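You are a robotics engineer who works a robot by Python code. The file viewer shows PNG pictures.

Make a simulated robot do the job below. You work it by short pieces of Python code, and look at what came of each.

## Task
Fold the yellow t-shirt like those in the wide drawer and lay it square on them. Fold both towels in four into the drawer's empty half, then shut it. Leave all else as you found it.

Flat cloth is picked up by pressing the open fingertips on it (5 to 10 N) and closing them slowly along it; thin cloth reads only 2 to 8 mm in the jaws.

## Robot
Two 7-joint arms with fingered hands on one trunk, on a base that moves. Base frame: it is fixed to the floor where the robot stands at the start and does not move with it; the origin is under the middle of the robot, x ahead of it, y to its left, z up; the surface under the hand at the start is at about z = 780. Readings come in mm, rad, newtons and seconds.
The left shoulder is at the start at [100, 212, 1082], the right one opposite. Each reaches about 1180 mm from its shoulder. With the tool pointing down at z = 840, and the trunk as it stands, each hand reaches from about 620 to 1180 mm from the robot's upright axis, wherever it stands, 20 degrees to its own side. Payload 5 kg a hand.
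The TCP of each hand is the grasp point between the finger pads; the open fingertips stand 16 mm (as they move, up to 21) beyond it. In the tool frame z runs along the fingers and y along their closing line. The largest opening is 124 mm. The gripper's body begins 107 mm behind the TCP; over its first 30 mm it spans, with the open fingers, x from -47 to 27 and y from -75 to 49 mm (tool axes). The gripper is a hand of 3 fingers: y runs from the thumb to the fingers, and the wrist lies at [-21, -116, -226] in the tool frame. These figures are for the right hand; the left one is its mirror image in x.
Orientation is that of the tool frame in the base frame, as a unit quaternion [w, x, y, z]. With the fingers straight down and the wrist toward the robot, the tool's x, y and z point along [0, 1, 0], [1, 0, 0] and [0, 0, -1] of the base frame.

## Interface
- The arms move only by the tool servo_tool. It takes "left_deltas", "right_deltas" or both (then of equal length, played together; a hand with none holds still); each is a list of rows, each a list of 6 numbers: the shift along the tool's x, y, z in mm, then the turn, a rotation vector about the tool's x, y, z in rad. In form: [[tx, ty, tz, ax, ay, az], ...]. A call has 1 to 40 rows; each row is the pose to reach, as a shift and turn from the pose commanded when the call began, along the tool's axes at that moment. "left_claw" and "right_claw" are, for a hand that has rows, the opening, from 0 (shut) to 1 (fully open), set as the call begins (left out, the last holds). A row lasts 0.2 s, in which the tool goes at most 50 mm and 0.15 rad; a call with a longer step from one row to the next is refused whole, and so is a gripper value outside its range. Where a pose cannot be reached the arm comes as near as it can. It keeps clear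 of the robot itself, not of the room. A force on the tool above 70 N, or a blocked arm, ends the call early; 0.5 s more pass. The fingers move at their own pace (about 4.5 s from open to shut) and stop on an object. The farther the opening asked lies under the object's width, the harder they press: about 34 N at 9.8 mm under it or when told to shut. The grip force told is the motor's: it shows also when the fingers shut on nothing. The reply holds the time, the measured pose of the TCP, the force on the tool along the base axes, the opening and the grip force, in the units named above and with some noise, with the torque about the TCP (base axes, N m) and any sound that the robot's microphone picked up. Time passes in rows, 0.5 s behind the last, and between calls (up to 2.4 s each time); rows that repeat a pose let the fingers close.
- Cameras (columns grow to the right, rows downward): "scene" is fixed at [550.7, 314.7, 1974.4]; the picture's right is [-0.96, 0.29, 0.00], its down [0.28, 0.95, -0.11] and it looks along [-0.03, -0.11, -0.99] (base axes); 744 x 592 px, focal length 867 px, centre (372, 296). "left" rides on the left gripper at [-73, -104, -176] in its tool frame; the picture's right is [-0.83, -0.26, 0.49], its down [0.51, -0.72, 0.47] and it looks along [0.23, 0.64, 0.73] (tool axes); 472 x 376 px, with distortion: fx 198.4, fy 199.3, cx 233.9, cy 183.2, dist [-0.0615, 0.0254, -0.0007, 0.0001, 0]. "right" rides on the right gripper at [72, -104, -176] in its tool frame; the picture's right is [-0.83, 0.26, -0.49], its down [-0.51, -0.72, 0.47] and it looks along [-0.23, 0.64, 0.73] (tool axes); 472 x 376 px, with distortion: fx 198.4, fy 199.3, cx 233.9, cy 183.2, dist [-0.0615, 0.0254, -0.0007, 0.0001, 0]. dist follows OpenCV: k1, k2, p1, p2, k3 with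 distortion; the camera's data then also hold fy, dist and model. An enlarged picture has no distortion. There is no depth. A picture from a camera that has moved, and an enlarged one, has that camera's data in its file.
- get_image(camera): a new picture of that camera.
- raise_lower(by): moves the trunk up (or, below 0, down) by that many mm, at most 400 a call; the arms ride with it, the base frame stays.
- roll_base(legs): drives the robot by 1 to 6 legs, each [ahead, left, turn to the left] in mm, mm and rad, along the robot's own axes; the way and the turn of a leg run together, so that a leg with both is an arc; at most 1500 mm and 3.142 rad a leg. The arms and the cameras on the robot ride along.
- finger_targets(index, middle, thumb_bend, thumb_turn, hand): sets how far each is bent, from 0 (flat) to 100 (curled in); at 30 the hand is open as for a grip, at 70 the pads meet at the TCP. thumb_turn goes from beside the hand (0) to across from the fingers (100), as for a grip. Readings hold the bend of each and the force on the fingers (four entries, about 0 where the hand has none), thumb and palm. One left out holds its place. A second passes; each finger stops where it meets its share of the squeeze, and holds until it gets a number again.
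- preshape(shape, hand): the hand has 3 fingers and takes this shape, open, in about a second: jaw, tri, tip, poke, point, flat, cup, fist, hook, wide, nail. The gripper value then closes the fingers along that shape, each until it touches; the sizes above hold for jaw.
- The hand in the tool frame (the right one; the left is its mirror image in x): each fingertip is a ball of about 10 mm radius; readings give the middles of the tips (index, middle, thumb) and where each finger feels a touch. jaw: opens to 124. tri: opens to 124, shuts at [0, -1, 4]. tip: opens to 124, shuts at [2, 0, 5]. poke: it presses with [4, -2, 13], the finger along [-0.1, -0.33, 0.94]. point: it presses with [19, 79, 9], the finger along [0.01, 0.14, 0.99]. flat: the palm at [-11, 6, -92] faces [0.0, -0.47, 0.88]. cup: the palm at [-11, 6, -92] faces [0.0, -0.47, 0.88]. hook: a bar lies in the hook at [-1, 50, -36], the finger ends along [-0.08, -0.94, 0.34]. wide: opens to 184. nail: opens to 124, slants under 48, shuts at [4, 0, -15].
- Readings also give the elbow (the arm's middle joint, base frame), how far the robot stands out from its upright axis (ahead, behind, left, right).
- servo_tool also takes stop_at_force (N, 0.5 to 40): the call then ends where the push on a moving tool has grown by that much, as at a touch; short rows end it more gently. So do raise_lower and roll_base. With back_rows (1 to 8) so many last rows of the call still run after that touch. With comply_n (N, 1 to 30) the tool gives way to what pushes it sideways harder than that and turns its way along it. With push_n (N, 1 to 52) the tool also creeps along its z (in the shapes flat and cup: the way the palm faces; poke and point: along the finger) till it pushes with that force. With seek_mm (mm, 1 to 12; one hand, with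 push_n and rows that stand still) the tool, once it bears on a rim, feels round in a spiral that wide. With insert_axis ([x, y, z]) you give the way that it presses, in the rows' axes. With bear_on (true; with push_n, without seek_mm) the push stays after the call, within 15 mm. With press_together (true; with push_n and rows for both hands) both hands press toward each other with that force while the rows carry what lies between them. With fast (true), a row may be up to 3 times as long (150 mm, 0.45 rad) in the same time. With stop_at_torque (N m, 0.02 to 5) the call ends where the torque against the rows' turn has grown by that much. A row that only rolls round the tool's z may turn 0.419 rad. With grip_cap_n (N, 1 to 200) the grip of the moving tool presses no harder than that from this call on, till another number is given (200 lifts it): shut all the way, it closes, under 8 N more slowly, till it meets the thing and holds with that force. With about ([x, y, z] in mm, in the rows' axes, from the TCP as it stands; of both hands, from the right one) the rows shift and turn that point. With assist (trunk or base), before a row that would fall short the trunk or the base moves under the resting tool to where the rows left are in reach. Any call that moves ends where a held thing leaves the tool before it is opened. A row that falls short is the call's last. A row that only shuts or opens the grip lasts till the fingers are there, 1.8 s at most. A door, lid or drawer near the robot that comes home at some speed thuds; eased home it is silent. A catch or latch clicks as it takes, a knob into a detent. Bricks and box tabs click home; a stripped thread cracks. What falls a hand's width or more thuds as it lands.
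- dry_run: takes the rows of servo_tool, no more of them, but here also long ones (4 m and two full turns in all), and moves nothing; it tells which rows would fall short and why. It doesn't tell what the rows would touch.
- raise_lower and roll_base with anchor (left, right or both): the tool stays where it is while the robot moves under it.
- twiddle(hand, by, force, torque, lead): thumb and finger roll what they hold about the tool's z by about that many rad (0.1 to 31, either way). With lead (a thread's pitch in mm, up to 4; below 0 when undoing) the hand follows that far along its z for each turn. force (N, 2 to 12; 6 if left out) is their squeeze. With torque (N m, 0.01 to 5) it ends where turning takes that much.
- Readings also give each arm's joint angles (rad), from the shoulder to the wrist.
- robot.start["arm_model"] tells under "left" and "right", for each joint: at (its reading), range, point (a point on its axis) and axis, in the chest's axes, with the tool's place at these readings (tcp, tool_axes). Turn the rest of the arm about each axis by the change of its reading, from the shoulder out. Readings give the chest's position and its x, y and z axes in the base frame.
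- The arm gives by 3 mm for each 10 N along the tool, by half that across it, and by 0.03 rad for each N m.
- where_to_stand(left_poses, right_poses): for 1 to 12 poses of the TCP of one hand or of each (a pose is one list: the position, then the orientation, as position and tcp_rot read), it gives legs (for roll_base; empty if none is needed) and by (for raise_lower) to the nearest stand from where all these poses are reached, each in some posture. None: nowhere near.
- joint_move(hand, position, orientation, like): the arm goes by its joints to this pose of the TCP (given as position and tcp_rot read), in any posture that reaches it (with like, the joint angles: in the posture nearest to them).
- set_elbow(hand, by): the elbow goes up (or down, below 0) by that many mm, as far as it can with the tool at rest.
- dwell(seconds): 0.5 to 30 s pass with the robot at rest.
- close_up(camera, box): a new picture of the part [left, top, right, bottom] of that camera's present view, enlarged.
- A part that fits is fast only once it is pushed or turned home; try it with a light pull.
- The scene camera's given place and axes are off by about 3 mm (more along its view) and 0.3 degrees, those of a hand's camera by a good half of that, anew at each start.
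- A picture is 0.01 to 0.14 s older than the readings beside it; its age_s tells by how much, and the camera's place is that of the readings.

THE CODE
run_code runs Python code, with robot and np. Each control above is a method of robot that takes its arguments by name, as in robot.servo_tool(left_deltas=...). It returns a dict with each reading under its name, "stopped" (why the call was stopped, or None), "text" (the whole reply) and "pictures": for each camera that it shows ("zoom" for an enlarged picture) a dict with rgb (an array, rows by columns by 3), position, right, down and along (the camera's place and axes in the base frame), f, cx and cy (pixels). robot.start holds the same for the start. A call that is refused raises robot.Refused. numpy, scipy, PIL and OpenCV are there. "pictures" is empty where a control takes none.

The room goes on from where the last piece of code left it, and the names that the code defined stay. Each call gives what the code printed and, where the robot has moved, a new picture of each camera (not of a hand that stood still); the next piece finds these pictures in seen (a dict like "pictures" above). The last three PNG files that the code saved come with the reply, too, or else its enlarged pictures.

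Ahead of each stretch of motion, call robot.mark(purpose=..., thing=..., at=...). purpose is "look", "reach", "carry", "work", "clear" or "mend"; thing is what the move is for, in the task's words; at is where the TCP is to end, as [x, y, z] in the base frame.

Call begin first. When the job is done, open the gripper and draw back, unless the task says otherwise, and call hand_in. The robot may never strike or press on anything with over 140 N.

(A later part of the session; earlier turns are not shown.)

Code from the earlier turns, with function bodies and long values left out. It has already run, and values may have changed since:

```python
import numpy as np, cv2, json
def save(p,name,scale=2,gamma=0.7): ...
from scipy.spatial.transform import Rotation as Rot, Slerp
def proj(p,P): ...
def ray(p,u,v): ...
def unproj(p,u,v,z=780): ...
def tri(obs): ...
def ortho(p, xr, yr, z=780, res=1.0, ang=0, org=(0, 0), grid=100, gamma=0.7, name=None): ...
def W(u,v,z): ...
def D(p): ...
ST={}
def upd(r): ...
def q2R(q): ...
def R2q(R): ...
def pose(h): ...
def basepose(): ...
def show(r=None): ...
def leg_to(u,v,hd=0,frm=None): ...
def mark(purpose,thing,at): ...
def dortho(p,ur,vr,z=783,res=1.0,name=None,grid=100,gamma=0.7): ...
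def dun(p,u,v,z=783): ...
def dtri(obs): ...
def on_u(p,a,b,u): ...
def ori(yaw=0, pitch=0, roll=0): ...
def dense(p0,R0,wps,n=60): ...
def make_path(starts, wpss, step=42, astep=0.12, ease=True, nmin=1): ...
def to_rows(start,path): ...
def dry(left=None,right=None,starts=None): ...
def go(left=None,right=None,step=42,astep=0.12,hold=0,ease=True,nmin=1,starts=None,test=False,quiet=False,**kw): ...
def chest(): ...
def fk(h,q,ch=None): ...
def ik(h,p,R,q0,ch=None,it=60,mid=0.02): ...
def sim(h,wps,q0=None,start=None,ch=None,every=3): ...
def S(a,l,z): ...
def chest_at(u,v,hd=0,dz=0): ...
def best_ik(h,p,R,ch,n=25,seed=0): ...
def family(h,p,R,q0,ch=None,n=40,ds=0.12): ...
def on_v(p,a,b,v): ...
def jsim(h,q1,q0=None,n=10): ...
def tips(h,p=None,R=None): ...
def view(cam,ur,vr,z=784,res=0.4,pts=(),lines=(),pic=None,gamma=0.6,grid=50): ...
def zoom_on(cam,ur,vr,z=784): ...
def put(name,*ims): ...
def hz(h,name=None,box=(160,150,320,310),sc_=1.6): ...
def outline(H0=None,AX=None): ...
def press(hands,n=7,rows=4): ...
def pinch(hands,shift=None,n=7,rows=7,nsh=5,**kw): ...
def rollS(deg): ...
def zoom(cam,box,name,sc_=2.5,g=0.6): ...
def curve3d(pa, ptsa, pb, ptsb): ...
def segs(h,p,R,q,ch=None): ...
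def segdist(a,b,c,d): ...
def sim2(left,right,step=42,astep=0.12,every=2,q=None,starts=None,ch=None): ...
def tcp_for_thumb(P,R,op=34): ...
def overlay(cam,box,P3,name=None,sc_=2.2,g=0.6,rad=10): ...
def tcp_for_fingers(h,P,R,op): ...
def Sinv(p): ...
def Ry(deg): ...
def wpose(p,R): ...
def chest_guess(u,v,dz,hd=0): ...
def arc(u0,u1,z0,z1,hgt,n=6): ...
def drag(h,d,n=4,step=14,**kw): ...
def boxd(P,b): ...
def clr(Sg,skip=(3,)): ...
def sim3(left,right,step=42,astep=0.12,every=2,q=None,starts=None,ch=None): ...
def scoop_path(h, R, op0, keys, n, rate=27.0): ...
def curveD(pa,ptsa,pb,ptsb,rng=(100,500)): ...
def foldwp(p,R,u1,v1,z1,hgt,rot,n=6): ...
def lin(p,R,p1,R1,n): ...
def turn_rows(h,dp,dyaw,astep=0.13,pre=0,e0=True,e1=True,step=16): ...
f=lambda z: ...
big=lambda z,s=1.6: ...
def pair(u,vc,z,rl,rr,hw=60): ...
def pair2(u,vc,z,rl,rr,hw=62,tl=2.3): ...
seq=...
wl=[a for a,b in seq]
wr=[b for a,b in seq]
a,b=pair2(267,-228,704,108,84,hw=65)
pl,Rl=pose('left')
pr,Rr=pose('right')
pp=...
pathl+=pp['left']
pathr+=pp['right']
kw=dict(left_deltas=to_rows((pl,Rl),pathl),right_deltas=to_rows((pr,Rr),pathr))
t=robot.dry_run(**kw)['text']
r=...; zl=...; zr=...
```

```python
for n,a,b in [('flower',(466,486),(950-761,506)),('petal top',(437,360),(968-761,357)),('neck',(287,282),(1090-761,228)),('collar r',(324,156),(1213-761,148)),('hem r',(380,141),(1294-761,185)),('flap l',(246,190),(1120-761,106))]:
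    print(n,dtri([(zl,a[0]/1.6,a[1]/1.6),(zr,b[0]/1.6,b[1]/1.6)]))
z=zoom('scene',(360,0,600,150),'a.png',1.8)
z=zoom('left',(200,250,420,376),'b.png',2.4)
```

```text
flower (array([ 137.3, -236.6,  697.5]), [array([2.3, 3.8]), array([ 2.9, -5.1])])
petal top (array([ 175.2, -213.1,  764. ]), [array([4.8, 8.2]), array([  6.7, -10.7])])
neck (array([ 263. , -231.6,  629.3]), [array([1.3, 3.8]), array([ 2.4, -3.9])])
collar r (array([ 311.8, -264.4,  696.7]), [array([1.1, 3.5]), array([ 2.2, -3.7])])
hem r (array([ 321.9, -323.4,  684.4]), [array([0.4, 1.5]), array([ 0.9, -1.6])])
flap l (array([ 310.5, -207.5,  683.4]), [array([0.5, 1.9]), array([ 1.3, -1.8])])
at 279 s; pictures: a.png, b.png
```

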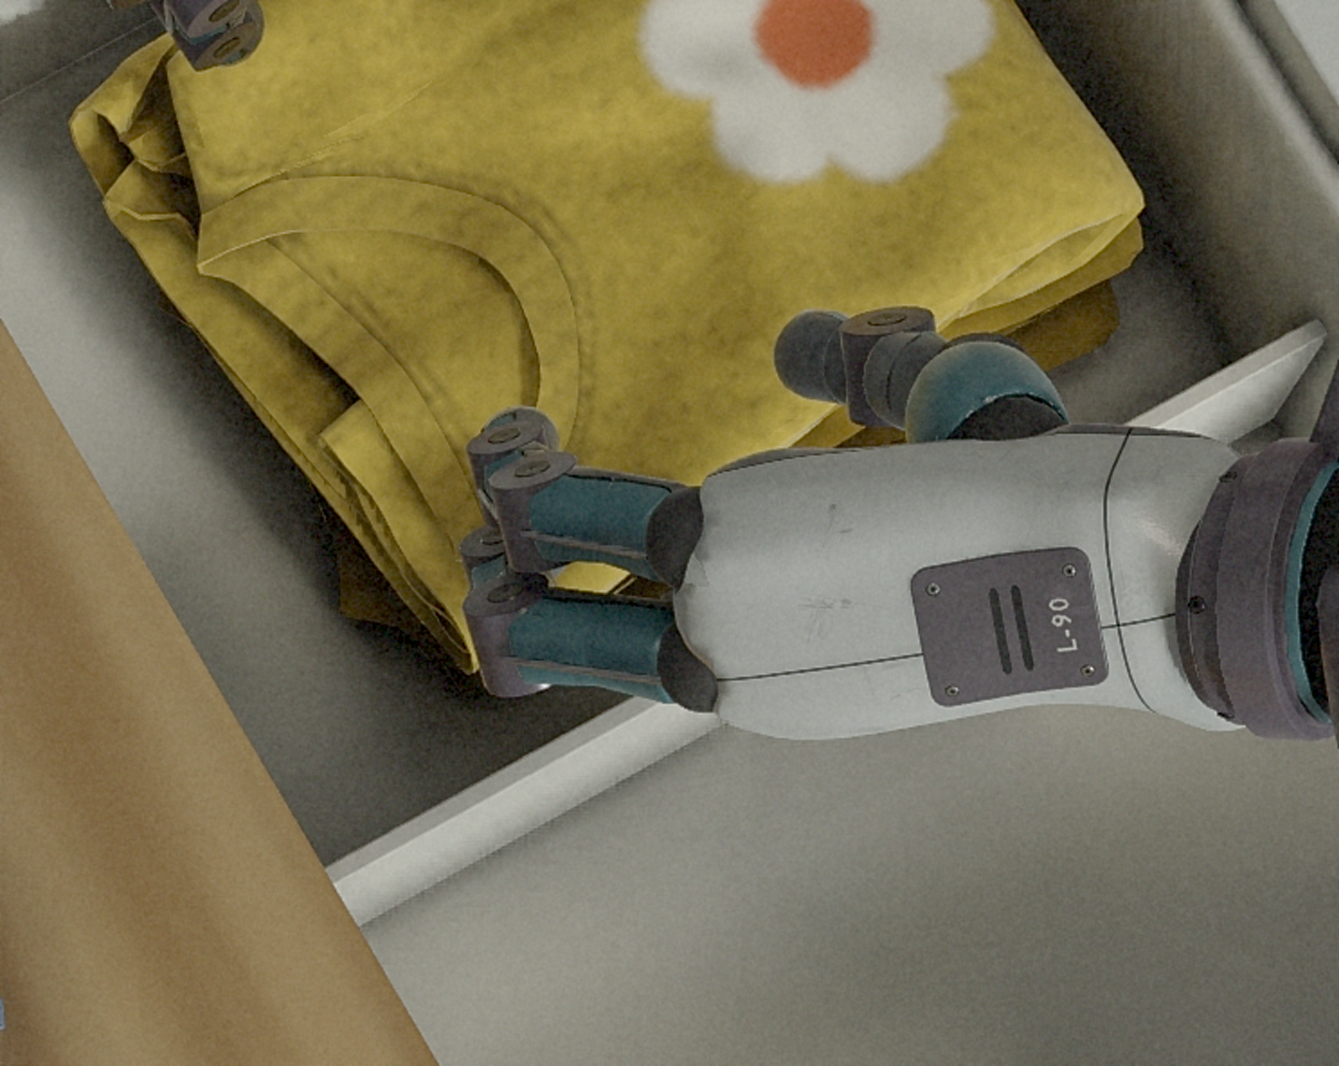

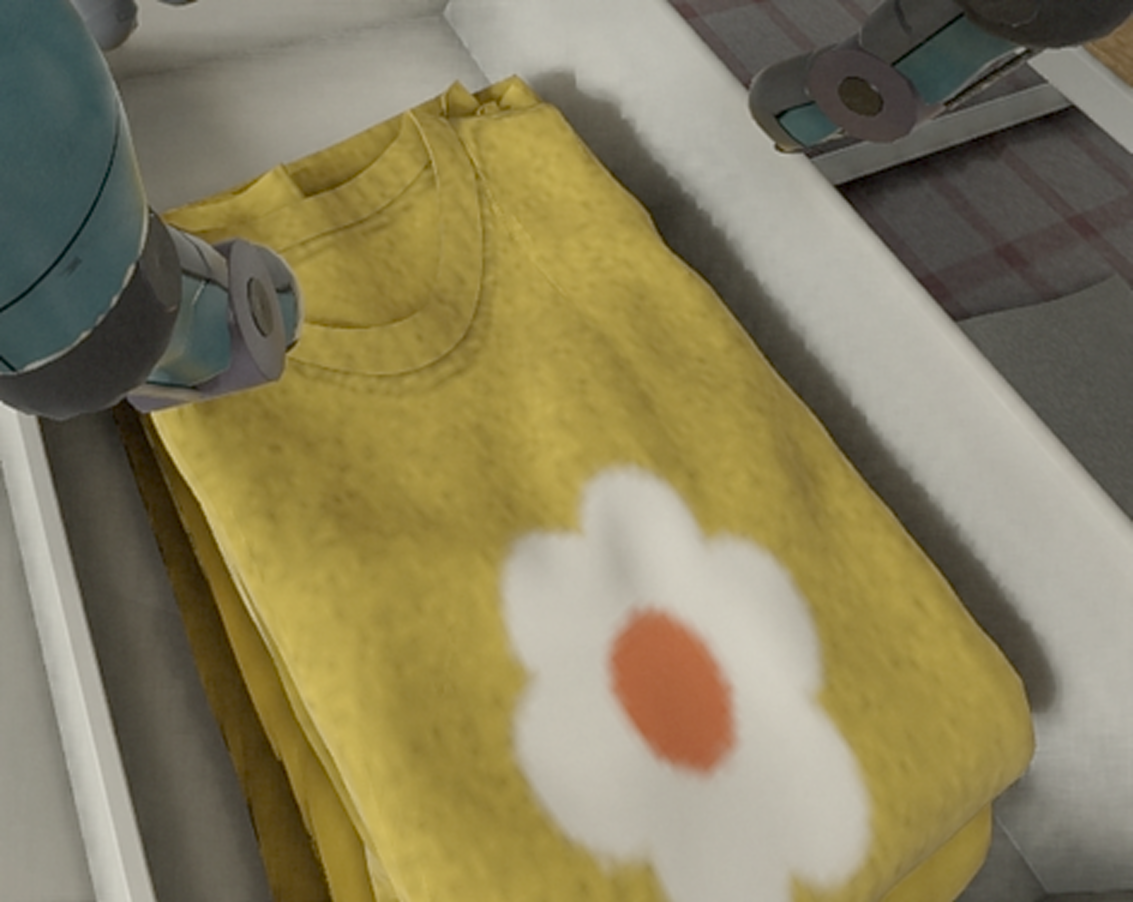

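```python
bu,bv,_=basepose()
wl=[(np.array([255,0,900.]),ori(-3,3,-22)),(np.array([245,190,985.]),ori(0,0))]
wr=[(np.array([262,-240,900.]),ori(12,2)),(np.array([275,-150,985.]),ori(32,0))]
q=sim3(wl,wr,every=3); r=go(left=wl,right=wr,test=True)
if 'every row' in r['text']:
    mark('clear','yellow t-shirt',wr[-1][0])
    r=go(left=wl,right=wr,left_claw=44/124,right_claw=44/124)
    SH_final=robot.close_up(camera='scene',box=[360,0,600,150])['pictures']['zoom']
    put('a.png',view('scene',(20,400),(-380,200),z=680,res=0.6,pic=seen['scene']))
```

```text
0 gap 89  | l err0 j4:0.79 elb[ -95  401 1121] clr113(2 top) | r err0 j4:0.69 elb[-159 -629 1015] clr128(2 top)
3 gap 150  | l err0 j4:0.64 elb[-126  452 1183] clr182(2 top) | r err0 j4:0.65 elb[-135 -623 1040] clr186(2 top)
6 gap 189  | l err0 j4:0.59 elb[-166  489 1217] clr237(2 top) | r err0 j4:0.68 elb[-100 -601 1066] clr232(2 top)
9 gap 218  | l err0 j4:0.60 elb[-197  510 1228] clr272(2 top) | r err0 j6:0.71 elb[ -67 -570 1086] clr262(2 top)
10 rows: every row is in reach
left fingertips at the last pose, as now bent (base frame): [[236.0, 241.0, 980.0], [231.0, 264.0, 980.0], [157.0, 232.0, 982.0]]
right fingertips at the last pose, as now bent (base frame): [[323.0, -51.0, 979.0], [341.0, -68.0, 979.0], [274.0, -112.0, 981.0]]
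stopped: None | sound: []
left p [244.8 190.9 985.6] z [-0.    0.01 -1.  ] y [ 1.  0. -0.] F [-0.2  0.  -0.1] open 41.9 grip 0.1 elb [-191.  505. 1292.] q [ 2.25  1.06 -1.92  1.92  1.06 -1.    1.04]
right p [ 276.2 -149.4  984.6] z [-0. -0. -1.] y [ 0.85  0.53 -0.  ] F [ 0.1  0.6 -0.1] open 43.6 grip 0.1 elb [ -68. -565. 1080.] q [ 1.57  0.6  -1.01  1.76  0.96 -1.31  0.43]
base [-5.18482e+02 -1.11528e+02  5.00000e-03] chest [-464. -110. 1257.] trunk [-442.0, 121.0] t 281.8
["left joints allow a turn about the tool's z of: [3.491, -2.269]", "right joints allow a turn about the tool's z of: [2.618, -3.142]"]
at 282 s; pictures: scene, right, left, a.png
```

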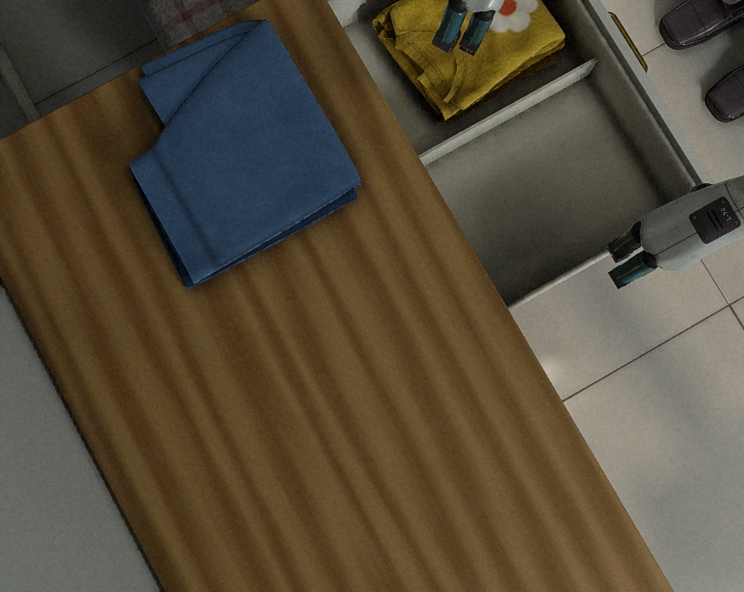

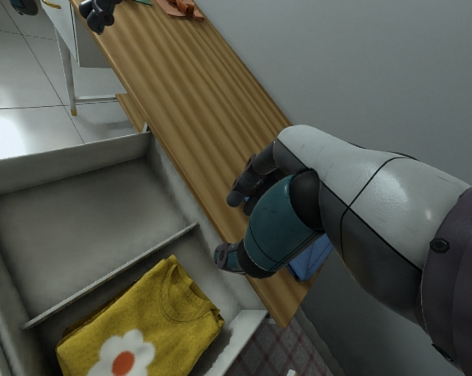

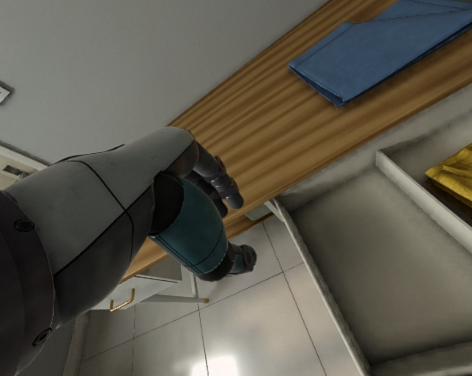

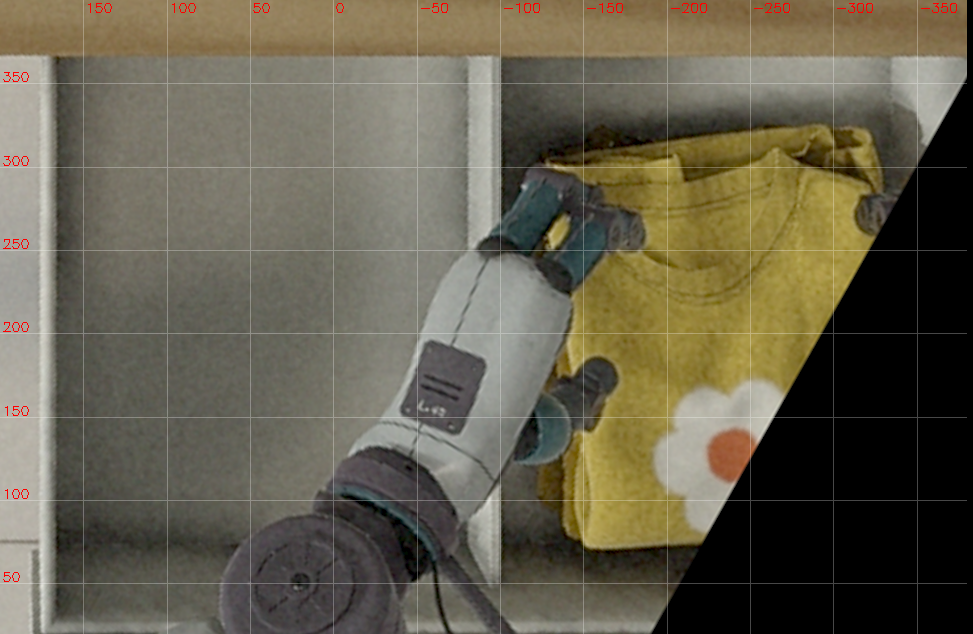

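```python
mark('reach','towels',(415,580,985))
r=upd(robot.roll_base(legs=[leg_to(-370,620,0)])); show(r)
A=robot.get_image(camera='left')['pictures']['left']; B=robot.get_image(camera='right')['pictures']['right']
put('a.png',big(A),big(B))
```

```text
stopped: None | sound: []
left p [378.  941.5 985. ] z [-0.  0. -1.] y [ 1.    0.02 -0.  ] F [-0.2  0.3 -0.2] open 41.9 grip 0.0 elb [ -64. 1247. 1292.] q [ 2.25  1.06 -1.92  1.92  1.06 -0.99  1.04]
right p [414.7 601.3 984.4] z [-0. -0. -1.] y [ 0.84  0.54 -0.  ] F [ 0.   0.6 -0.2] open 43.6 grip 0.0 elb [  77.  179. 1080.] q [ 1.57  0.6  -1.02  1.76  0.96 -1.31  0.43]
base [-3.77946e+02  6.23074e+02  2.20000e-02] chest [-326.  629. 1257.] trunk [-442.0, 122.0] t 288.5
at 289 s; pictures: scene, right, left, a.png
```

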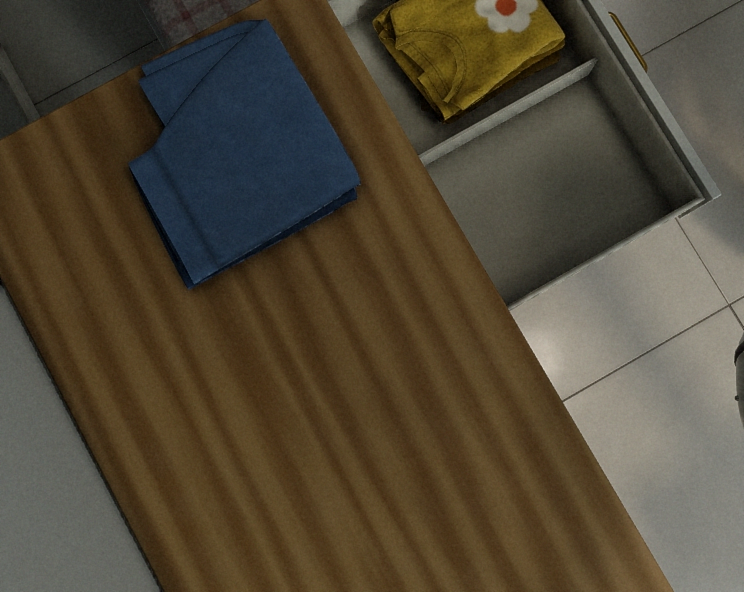

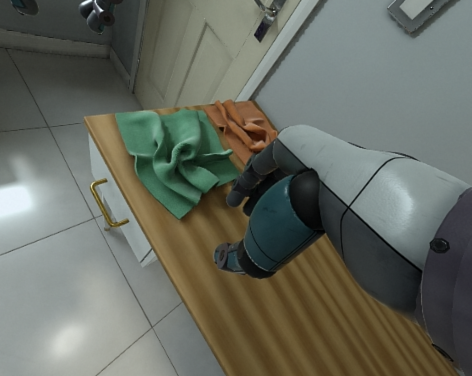

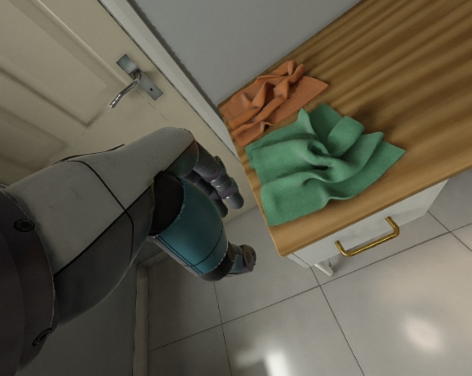

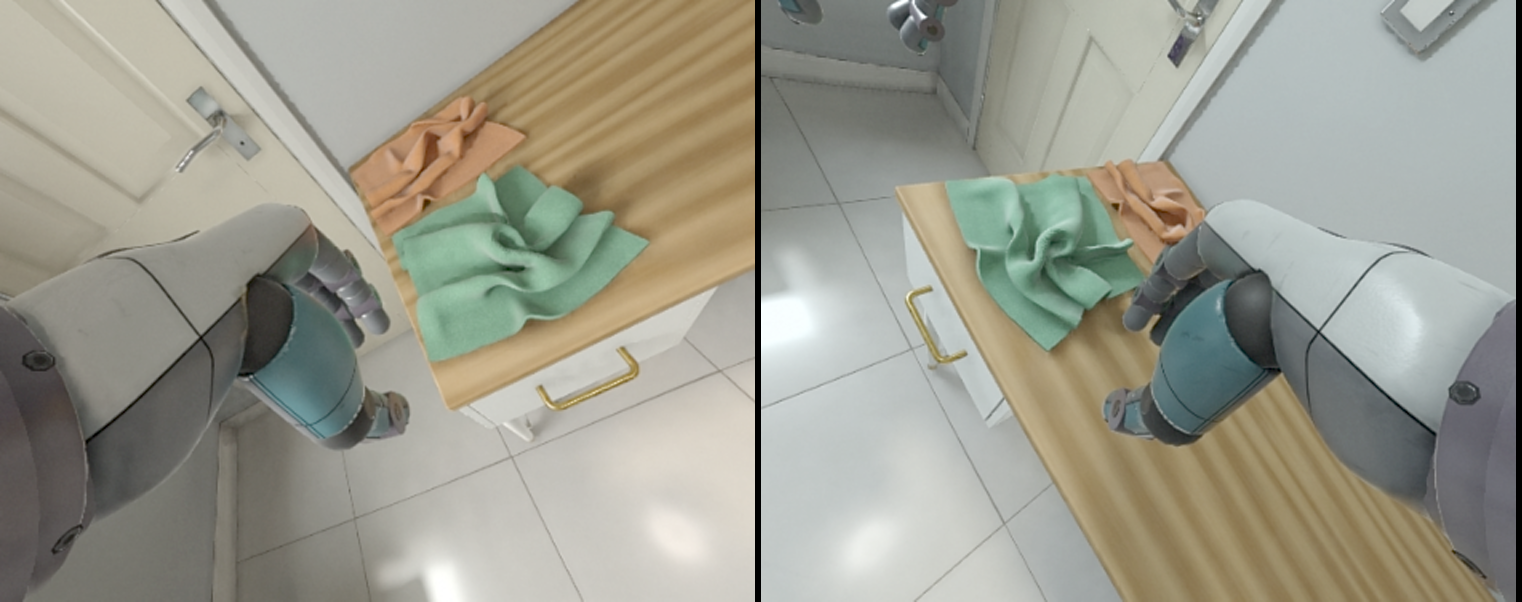

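```python
TL=robot.close_up(camera='left',box=[215,50,445,235])['pictures']['zoom']; TR=robot.close_up(camera='right',box=[100,85,290,230])['pictures']['zoom']
save(TL,'a.png',2.6,0.6); save(TR,'b.png',2.6,0.6)
put('c.png',view('left',(370,1000),(600,1000),z=783,res=0.7,pic=TL),view('right',(370,1000),(600,1000),z=783,res=0.7,pic=TR))
```

```text
at 289 s; pictures: a.png, b.png, c.png
```

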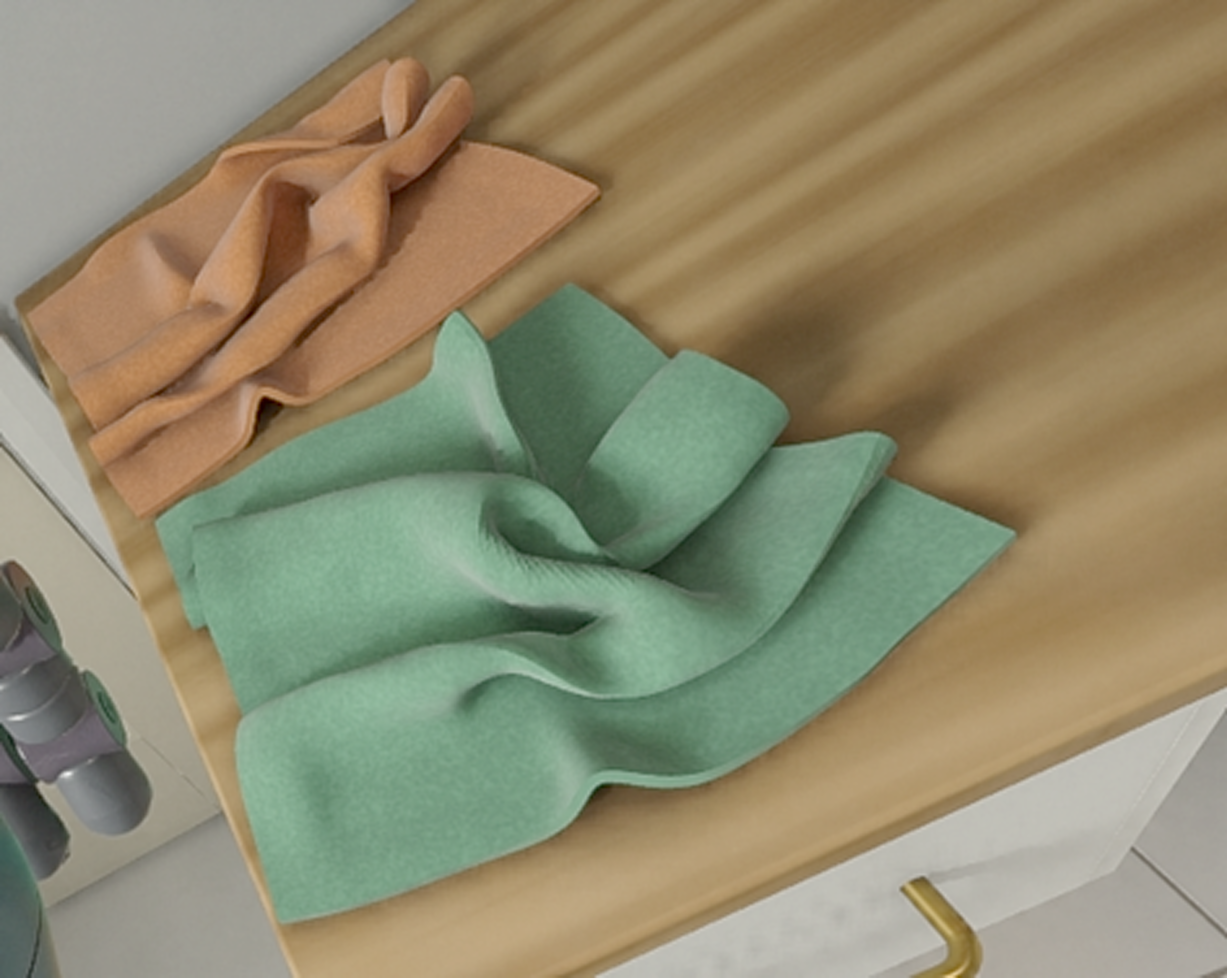

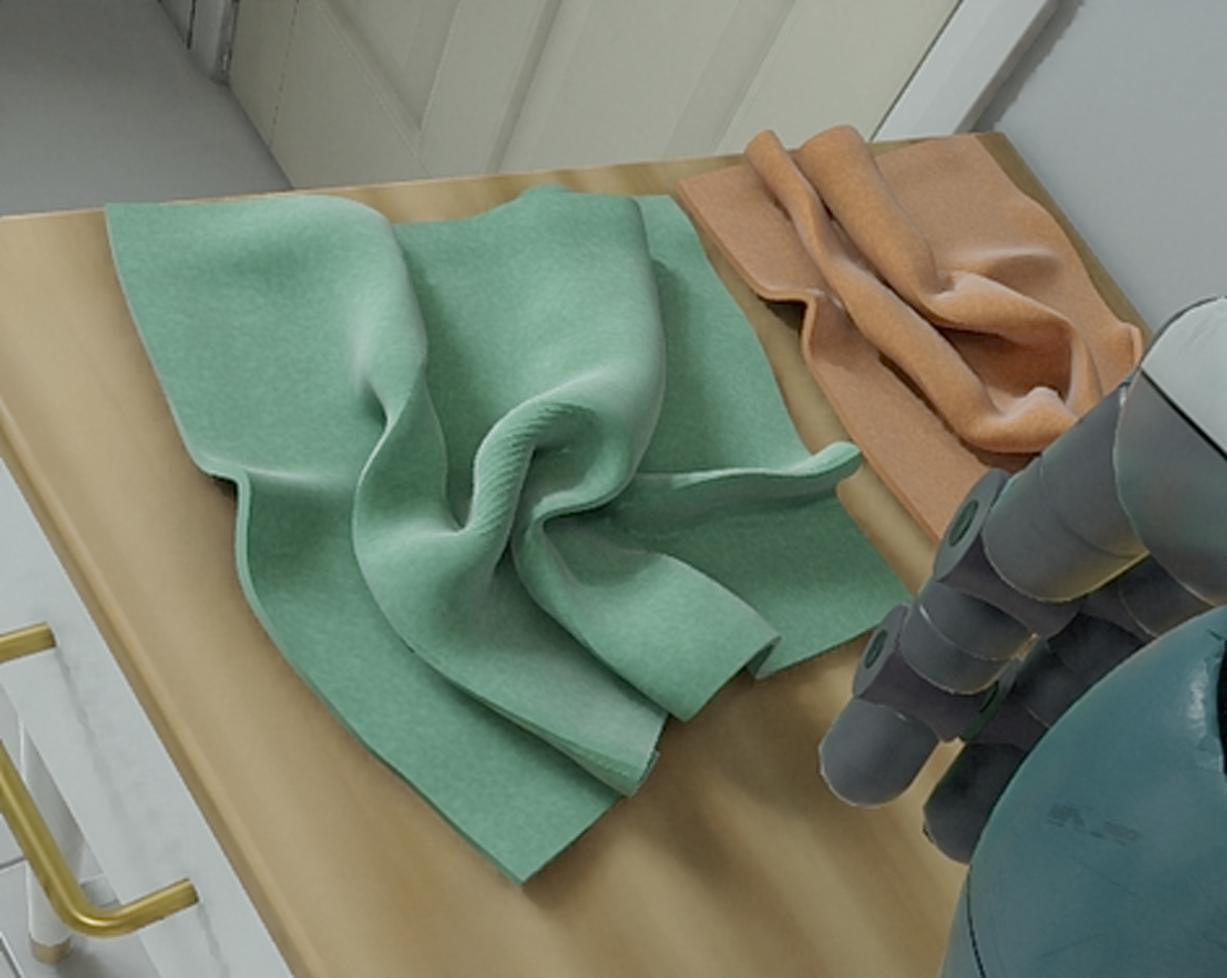

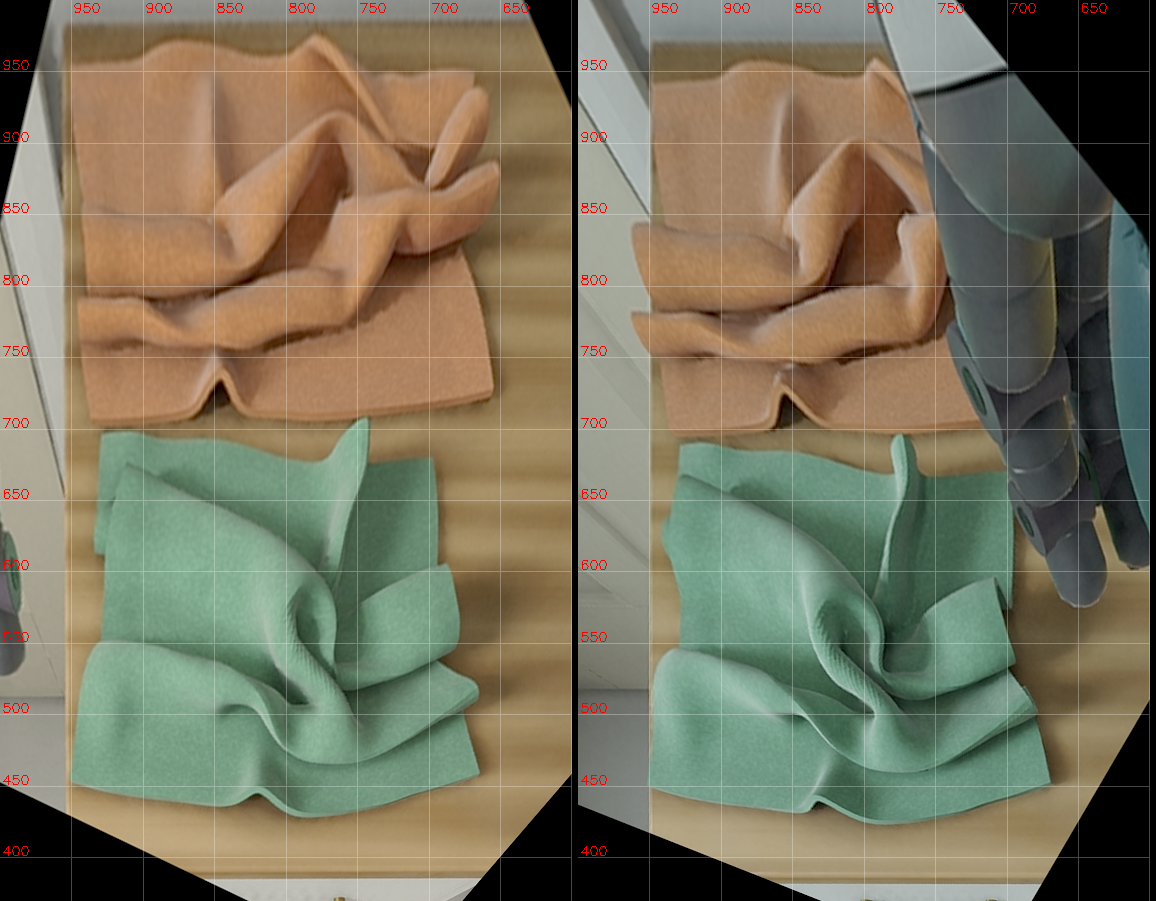

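```python
s=2.6
for n,a,b in [('NL',(280,920),(107,206)),('NR',(1015,534),(522,882)),('FR',(568,284),(915,600)),('FL',(156,520),(672,197)),('ridge far',(455,313),(855,450)),('near hump',(600,777),(240,478)),('Z1',(880,436),(655,760)),('Z2',(683,350),(780,637)),('knot',(510,480),(560,395)),('oNL',(140,516),(678,184))]:
    print(n,dtri([(TL,a[0]/s,a[1]/s),(TR,b[0]/s,b[1]/s)])[0])
c,C=chest(); bu,bv,bt=basepose(); Rb=Rot.from_euler('z',-bt).as_matrix()
def rebase(u,v,hd=0):
    bu,bv,bt=basepose(); Rb=Rot.from_euler('z',hd-bt).as_matrix(); f=lambda p:Rb@(p-[bu,bv,0])+[u,v,0]; c,C=chest()
    return (f(c),Rb@C),{h:(f(pose(h)[0]),Rb@pose(h)[1]) for h in('left','right')}
ch2,st=rebase(-170,480); print(st['left'][0],st['right'][0])
wl=[(np.array([555,800,940.]),ori(-45,3)),(np.array([530,802,890.]),ori(-80,4)),(np.array([520,803,850.]),ori(-90,4.3))]
wr=[(np.array([500,370,950.]),ori(20,25)),(np.array([380,330,900.]),ori(12,48)),(np.array([315,320,850.]),ori(8,58))]
q=sim3(wl,wr,every=3,starts=st,ch=ch2)
st2={'left':wl[-1],'right':wr[-1]}
wl2=[(np.array([520,803,800.]),ori(-90,4.3)),(np.array([470,560,800.]),ori(-90,4.3)),(np.array([410,445,800.]),ori(-90,4.3)),(np.array([420,480,860.]),ori(-70,15)),(np.array([370,560,860.]),ori(-35,45)),(np.array([325,580,810.]),ori(-20,62)),(np.array([390,570,790.]),ori(-20,62))]
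q2=sim3(wl2,None,every=3,starts=st2,ch=ch2,q=q)
```

```text
NL [451.7 949.4 784.3]
NR [452.7 668.5 788.5]
FR [675.2 698.8 782.4]
FL [692.2 927.4 783.3]
ridge far [655.1 757.5 823.2]
near hump [435.1 821.1 804.3]
Z1 [501.6 680.1 808.6]
Z2 [577.5 701.2 810. ]
knot [521.7 793.8 857.6]
oNL [700.8 934.4 783.9]
[592.67190752 782.03079558 985.        ] [622.00774556 441.20230704 984.4       ]
0 gap 234  | l err0 j4:0.60 elb[ 150 1105 1280] clr242(2 top) | r err0 j4:0.70 elb[ 265   14 1076] clr243(2 top)
3 gap 286  | l err0 j4:0.62 elb[ 117 1124 1249] clr224(2 top) | r err0 j4:0.44 elb[ 194  -51 1052] clr229(2 top)
6 gap 303  | l err0 j4:0.69 elb[ 104 1130 1224] clr202(2 top) | r err0 j4:0.23 elb[ 111  -97 1028] clr207(2 top)
9 gap 303  | l err0 j4:0.80 elb[ 111 1124 1195] clr177(2 top) | r err0 j4:0.08 elb[  13 -123 1001] clr175(2 top)
12 gap 303  | l err0 j5:0.81 elb[ 130 1108 1161] clr140(2 top) | r err0 j4:0.06 elb[-110 -118  970] clr121(1 front)
14 gap 303  | l err0 j5:0.80 elb[ 137 1099 1140] clr110(2 top) | r err0 j4:0.14 elb[-170 -101  955] clr61(1 front)
0 gap 303  | l err0 j5:0.82 elb[ 137 1096 1128] clr88(2 top)
3 gap 303  | l err0 j4:0.88 elb[ 156 1073 1097] clr60(2 top)
6 gap 222  | l err0 j4:0.76 elb[ 189 1035 1070] clr60(2 top)
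9 gap 105  | l err0 j4:0.64 elb[ 220  989 1042] clr60(2 top)
12 gap 91  | l err0 j4:0.50 elb[ 195 1008 1034] clr98(2 top)
15 gap 123  | l err0 j4:0.34 elb[ 118 1058 1021] clr117(2 top)
18 gap 147  | l err0 j4:0.22 elb[  -6 1072  965] clr111(2 top)
21 gap 165  | l err0 j4:0.16 elb[-178  992  878] clr112(2 top)
24 gap 178  | l err0 j4:0.32 elb[-324  803  837] clr93(2 top)
26 gap 179  | l err0 j4:0.42 elb[-266  800  810] clr39(2 top)
at 289 s; pictures: none, as the robot has not moved
```

```python
mark('reach','green towel',(520,803,800))
r=upd(robot.roll_base(legs=[leg_to(-235,480,0)])); show(r)
A=robot.close_up(camera='left',box=[200,130,472,376])['pictures']['zoom']; B=robot.close_up(camera='right',box=[20,20,290,235])['pictures']['zoom']
put('a.png',view('left',(370,720),(620,980),z=783,res=0.6,pic=A),view('right',(370,720),(620,980),z=783,res=0.6,pic=B))
wl=[(np.array([525,795,945.]),ori(-45,3)),(np.array([521,802,895.]),ori(-80,4)),(np.array([520,803,850.]),ori(-90,4.3))]
wr=[(np.array([460,375,950.]),ori(20,25)),(np.array([365,335,905.]),ori(12,48)),(np.array([310,320,860.]),ori(8,58))]
q=sim3(wl,wr,every=4); r=go(left=wl,right=wr,test=True)
```

```text
stopped: None | sound: []
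left p [528.2 780.5 986.1] z [-0.  0. -1.] y [ 1.   -0.01 -0.  ] F [-0.5  0.5 -0.4] open 41.9 grip 0.1 elb [  94. 1095. 1292.] q [ 2.25  1.06 -1.92  1.92  1.06 -0.99  1.04]
right p [557.  439.6 985.6] z [-0. -0. -1.] y [ 0.85  0.52 -0.  ] F [0.  0.5 0.3] open 43.6 grip 0.1 elb [ 213.   25. 1080.] q [ 1.57  0.6  -1.01  1.76  0.96 -1.31  0.43]
base [-2.33173e+02  4.82682e+02 -3.00000e-03] chest [-183.  483. 1257.] trunk [-442.0, 122.0] t 290.6
0 gap 232  | l err0 j4:0.60 elb[  87 1102 1280] clr244(2 top) | r err0 j4:0.71 elb[ 201   14 1077] clr244(2 top)
4 gap 293  | l err0 j4:0.70 elb[  65 1116 1241] clr221(2 top) | r err0 j4:0.41 elb[ 115  -59 1043] clr223(2 top)
8 gap 303  | l err0 j4:0.87 elb[  74 1108 1200] clr193(2 top) | r err0 j4:0.19 elb[   8 -102 1002] clr178(1 front)
12 gap 303  | l err0 j5:0.82 elb[ 108 1077 1150] clr147(2 top) | r err0 j4:0.13 elb[-138 -101  947] clr125(1 front)
14 gap 303  | l err0 j6:0.76 elb[ 120 1060 1125] clr110(2 top) | r err0 j4:0.19 elb[-214  -79  925] clr66(1 front)
15 rows: every row is in reach
left fingertips at the last pose, as now bent (base frame): [[326.0, 865.0, 847.0], [349.0, 870.0, 847.0], [320.0, 930.0, 843.0]]
right fingertips at the last pose, as now bent (base frame): [[248.0, 396.0, 883.0], [257.0, 373.0, 883.0], [218.0, 375.0, 829.0]]
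at 291 s; pictures: scene, right, left, a.png
```

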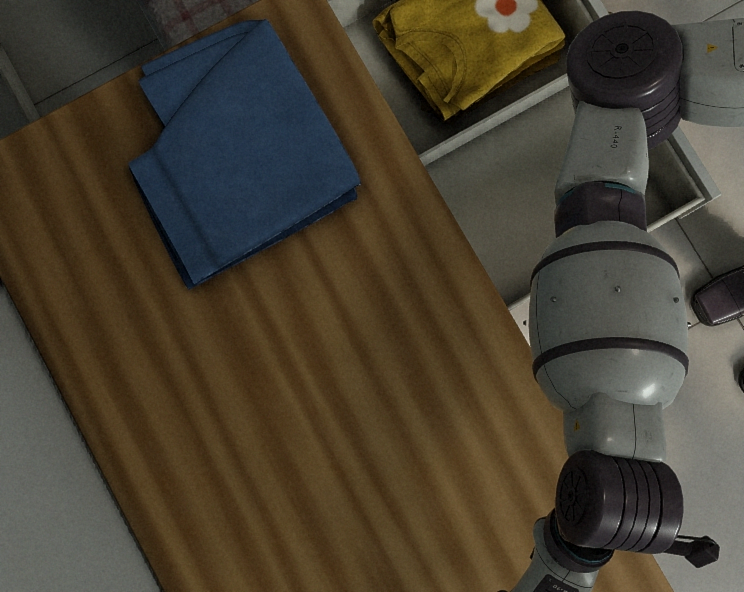

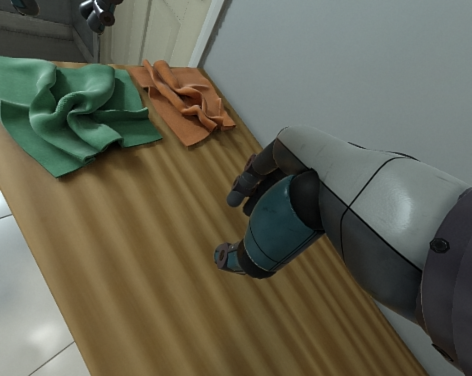

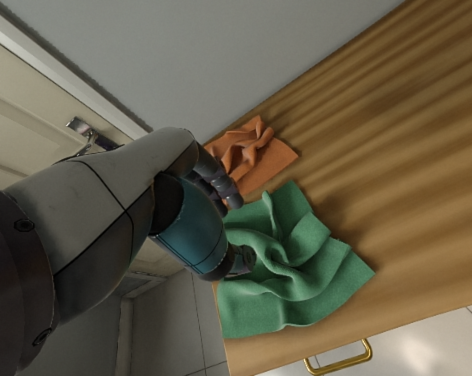

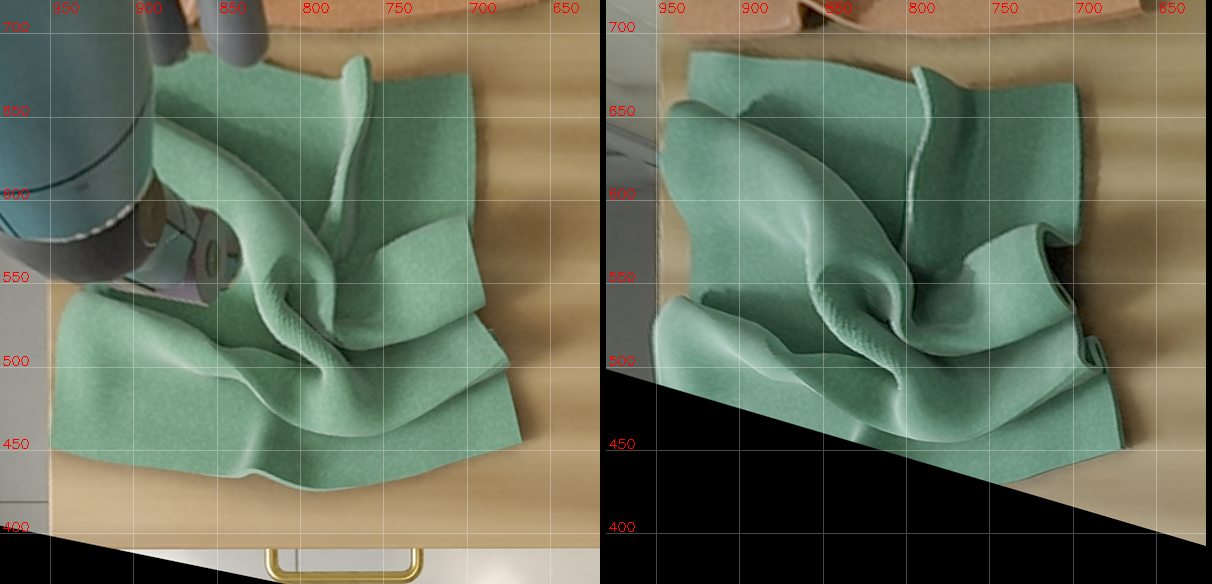

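```python
wl=[(np.array([524,795,950.]),ori(-45,3)),(np.array([518,804,905.]),ori(-82,4)),(np.array([516,806,860.]),ori(-90,4))]
r=go(left=wl,right=wr,left_claw=110/124,right_claw=84/124,quiet=True)
r=go(left=[(np.array([516,806,812.]),ori(-90,4))],step=22,quiet=True)
r=press(['left'],n=6,rows=7); show(r); print(tips('left').round(0),D(ST['left_torque']).round(2))
```

```text
stopped: None | sound: []
left p [516.2 804.9 807.9] z [ 0.   -0.06 -1.  ] y [-0.01 -1.    0.06] F [-0.5 -1.3  5. ] open 109.3 grip 0.3 elb [ 139. 1058. 1174.] q [ 1.81  0.94 -1.71  1.31  2.29 -1.07 -1.52]
right p [310.7 318.4 858.8] z [ 0.84  0.12 -0.53] y [0.53 0.07 0.85] F [0.3 0.2 0.4] open 85.2 grip 0.0 elb [-200.  -90.  931.] q [ 0.26  0.9  -0.68  2.33 -1.24 -0.83  1.71]
base [-2.31997e+02  4.83334e+02 -2.00000e-03] chest [-182.  481. 1256.] trunk [-442.0, 122.0] t 298.0
[[507. 742. 806.]
 [531. 743. 806.]
 [517. 868. 800.]] [ 0.26 -0.04  0.05]
at 298 s; pictures: scene, right, left
```

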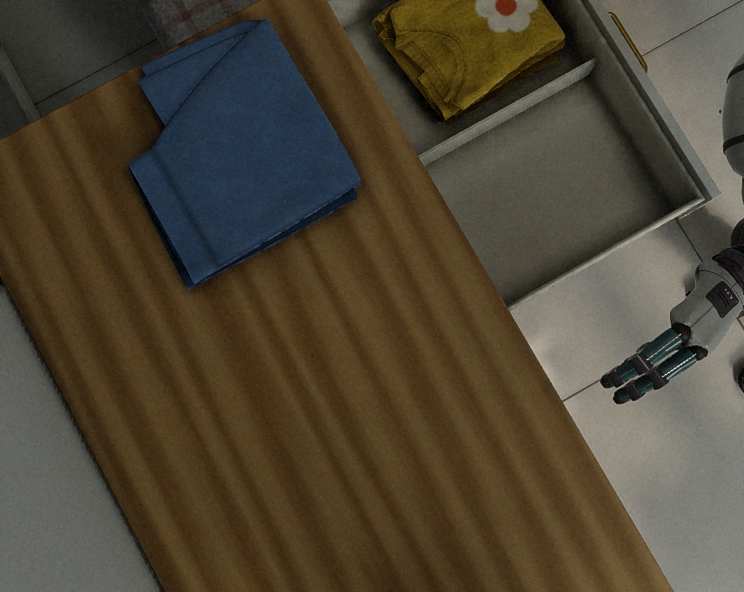

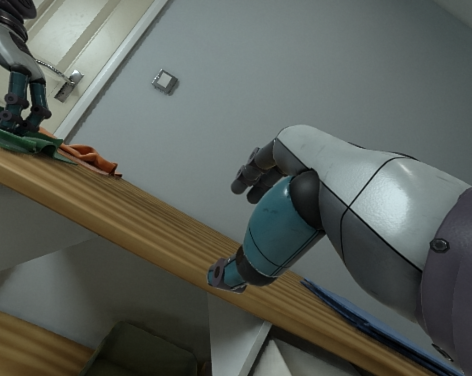

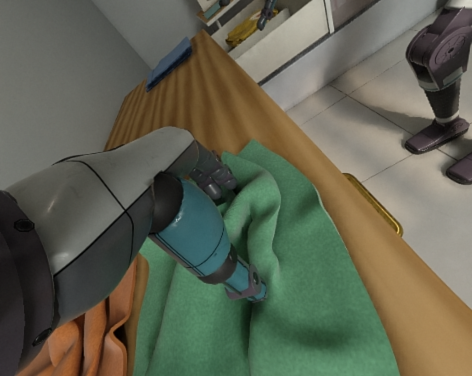

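```python
def drag_path(h,pts,n,step=26,dpitch=0,dyaw=0,pre=0):
    p,R=pose(h); R1=Rot.from_euler('z',dyaw,degrees=True).as_matrix()@R@Rot.from_euler('x',-dpitch,degrees=True).as_matrix()
    Rp=R@Rot.from_euler('x',-dpitch,degrees=True).as_matrix()
    P=[np.array([a,b,p[2]]) for a,b in pts]; L=np.cumsum([np.linalg.norm(x-y) for x,y in zip(P,[p]+P[:-1])]); 
    wps=[(x,Rot.from_euler('z',dyaw*l/L[-1],degrees=True).as_matrix()@Rp) for x,l in zip(P,L)]
    path=[(p,Rp)]*pre+make_path({h:(p,Rp)},{h:wps},step=step)[h]
    return upd(robot.servo_tool(push_n=n,**{h+'_deltas':to_rows((p,R),path)}))
mark('carry','green towel (slide to the edge)',(412,448,805))
r=drag_path('left',[(505,700),(485,470)],6,dpitch=-1.5,pre=1); show(r); print(tips('left').round(0),D(ST['left_torque']).round(2))
put('a.png',view('scene',(330,720),(270,620),z=783,res=0.6),view('left',(330,720),(270,620),z=783,res=0.6,pic=robot.get_image(camera='left')['pictures']['left']))
```

```text
stopped: None | sound: []
left p [485.2 469.8 805.8] z [-0.   -0.04 -1.  ] y [-0.   -1.    0.04] F [-0.4  1.7  2.8] open 108.0 grip 0.4 elb [ 242.  928. 1145.] q [ 1.8   0.59 -1.69  1.53  1.9  -0.79 -0.87]
right p [311.  318.7 858.8] z [ 0.84  0.12 -0.53] y [0.53 0.07 0.85] F [0.2 0.3 0.5] open 85.2 grip 0.0 elb [-200.  -89.  931.] q [ 0.26  0.9  -0.68  2.33 -1.24 -0.83  1.71]
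base [-2.31997e+02  4.83334e+02 -2.00000e-03] chest [-182.  481. 1256.] trunk [-442.0, 122.0] t 301.4
[[476. 407. 802.]
 [500. 407. 803.]
 [486. 536. 800.]] [ 0.09 -0.05  0.05]
at 301 s; pictures: scene, left, a.png
```

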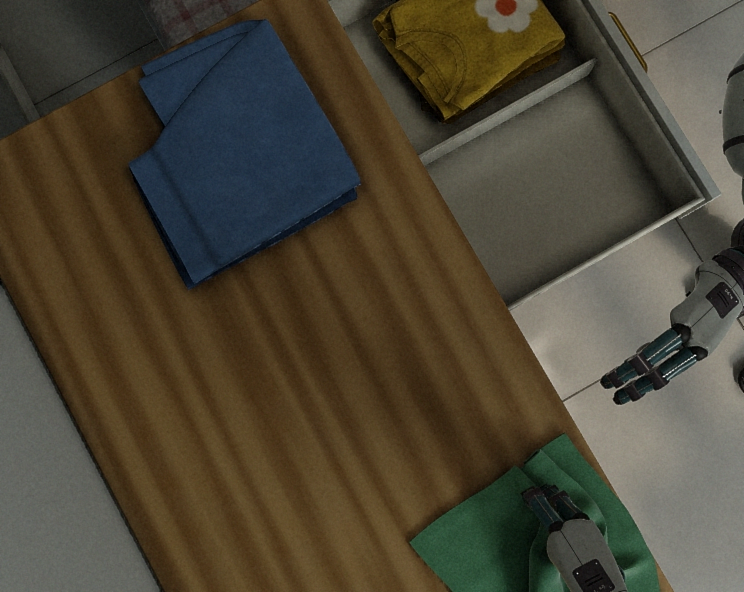

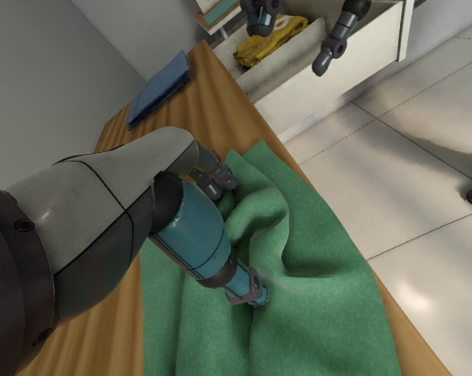

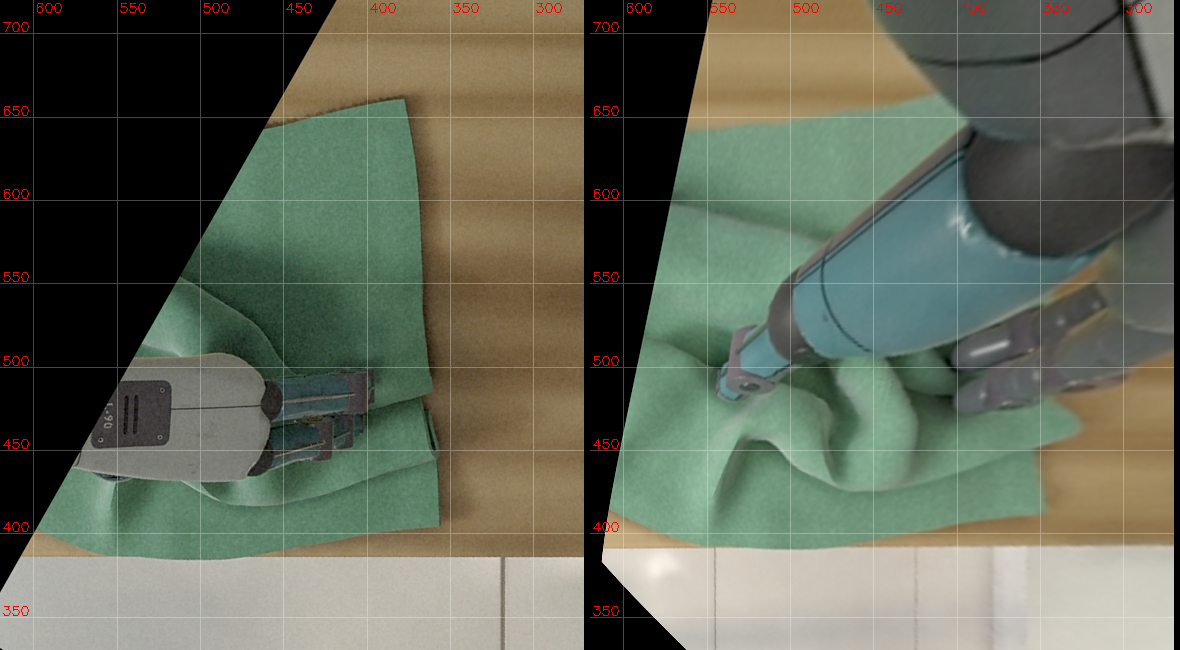

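```python
r=drag_path('left',[(462,432),(419,424)],6,dyaw=3,step=20); show(r)
zr=robot.close_up(camera='right',box=[0,110,250,290])['pictures']['zoom']; A=robot.get_image(camera='left')['pictures']['left']
put('a.png',view('scene',(300,720),(270,620),z=783,res=0.6),view('left',(300,720),(270,620),z=783,res=0.6,pic=A)); save(zr,'b.png',2.4,0.6)
```

```text
stopped: None | sound: []
left p [419.4 423.5 804.9] z [ 0.01 -0.04 -1.  ] y [ 0.05 -1.    0.04] F [1.4 0.4 4.2] open 107.9 grip 0.4 elb [ 245.  928. 1153.] q [ 1.82  0.59 -1.76  1.73  1.68 -0.67 -0.53]
right p [310.9 318.7 858.7] z [ 0.84  0.12 -0.53] y [0.53 0.07 0.85] F [0.2 0.4 0.4] open 85.2 grip 0.0 elb [-200.  -90.  931.] q [ 0.26  0.9  -0.68  2.33 -1.24 -0.83  1.71]
base [-2.31997e+02  4.83334e+02 -2.00000e-03] chest [-182.  481. 1256.] trunk [-442.0, 122.0] t 303.1
at 304 s; pictures: scene, left, a.png, b.png
```

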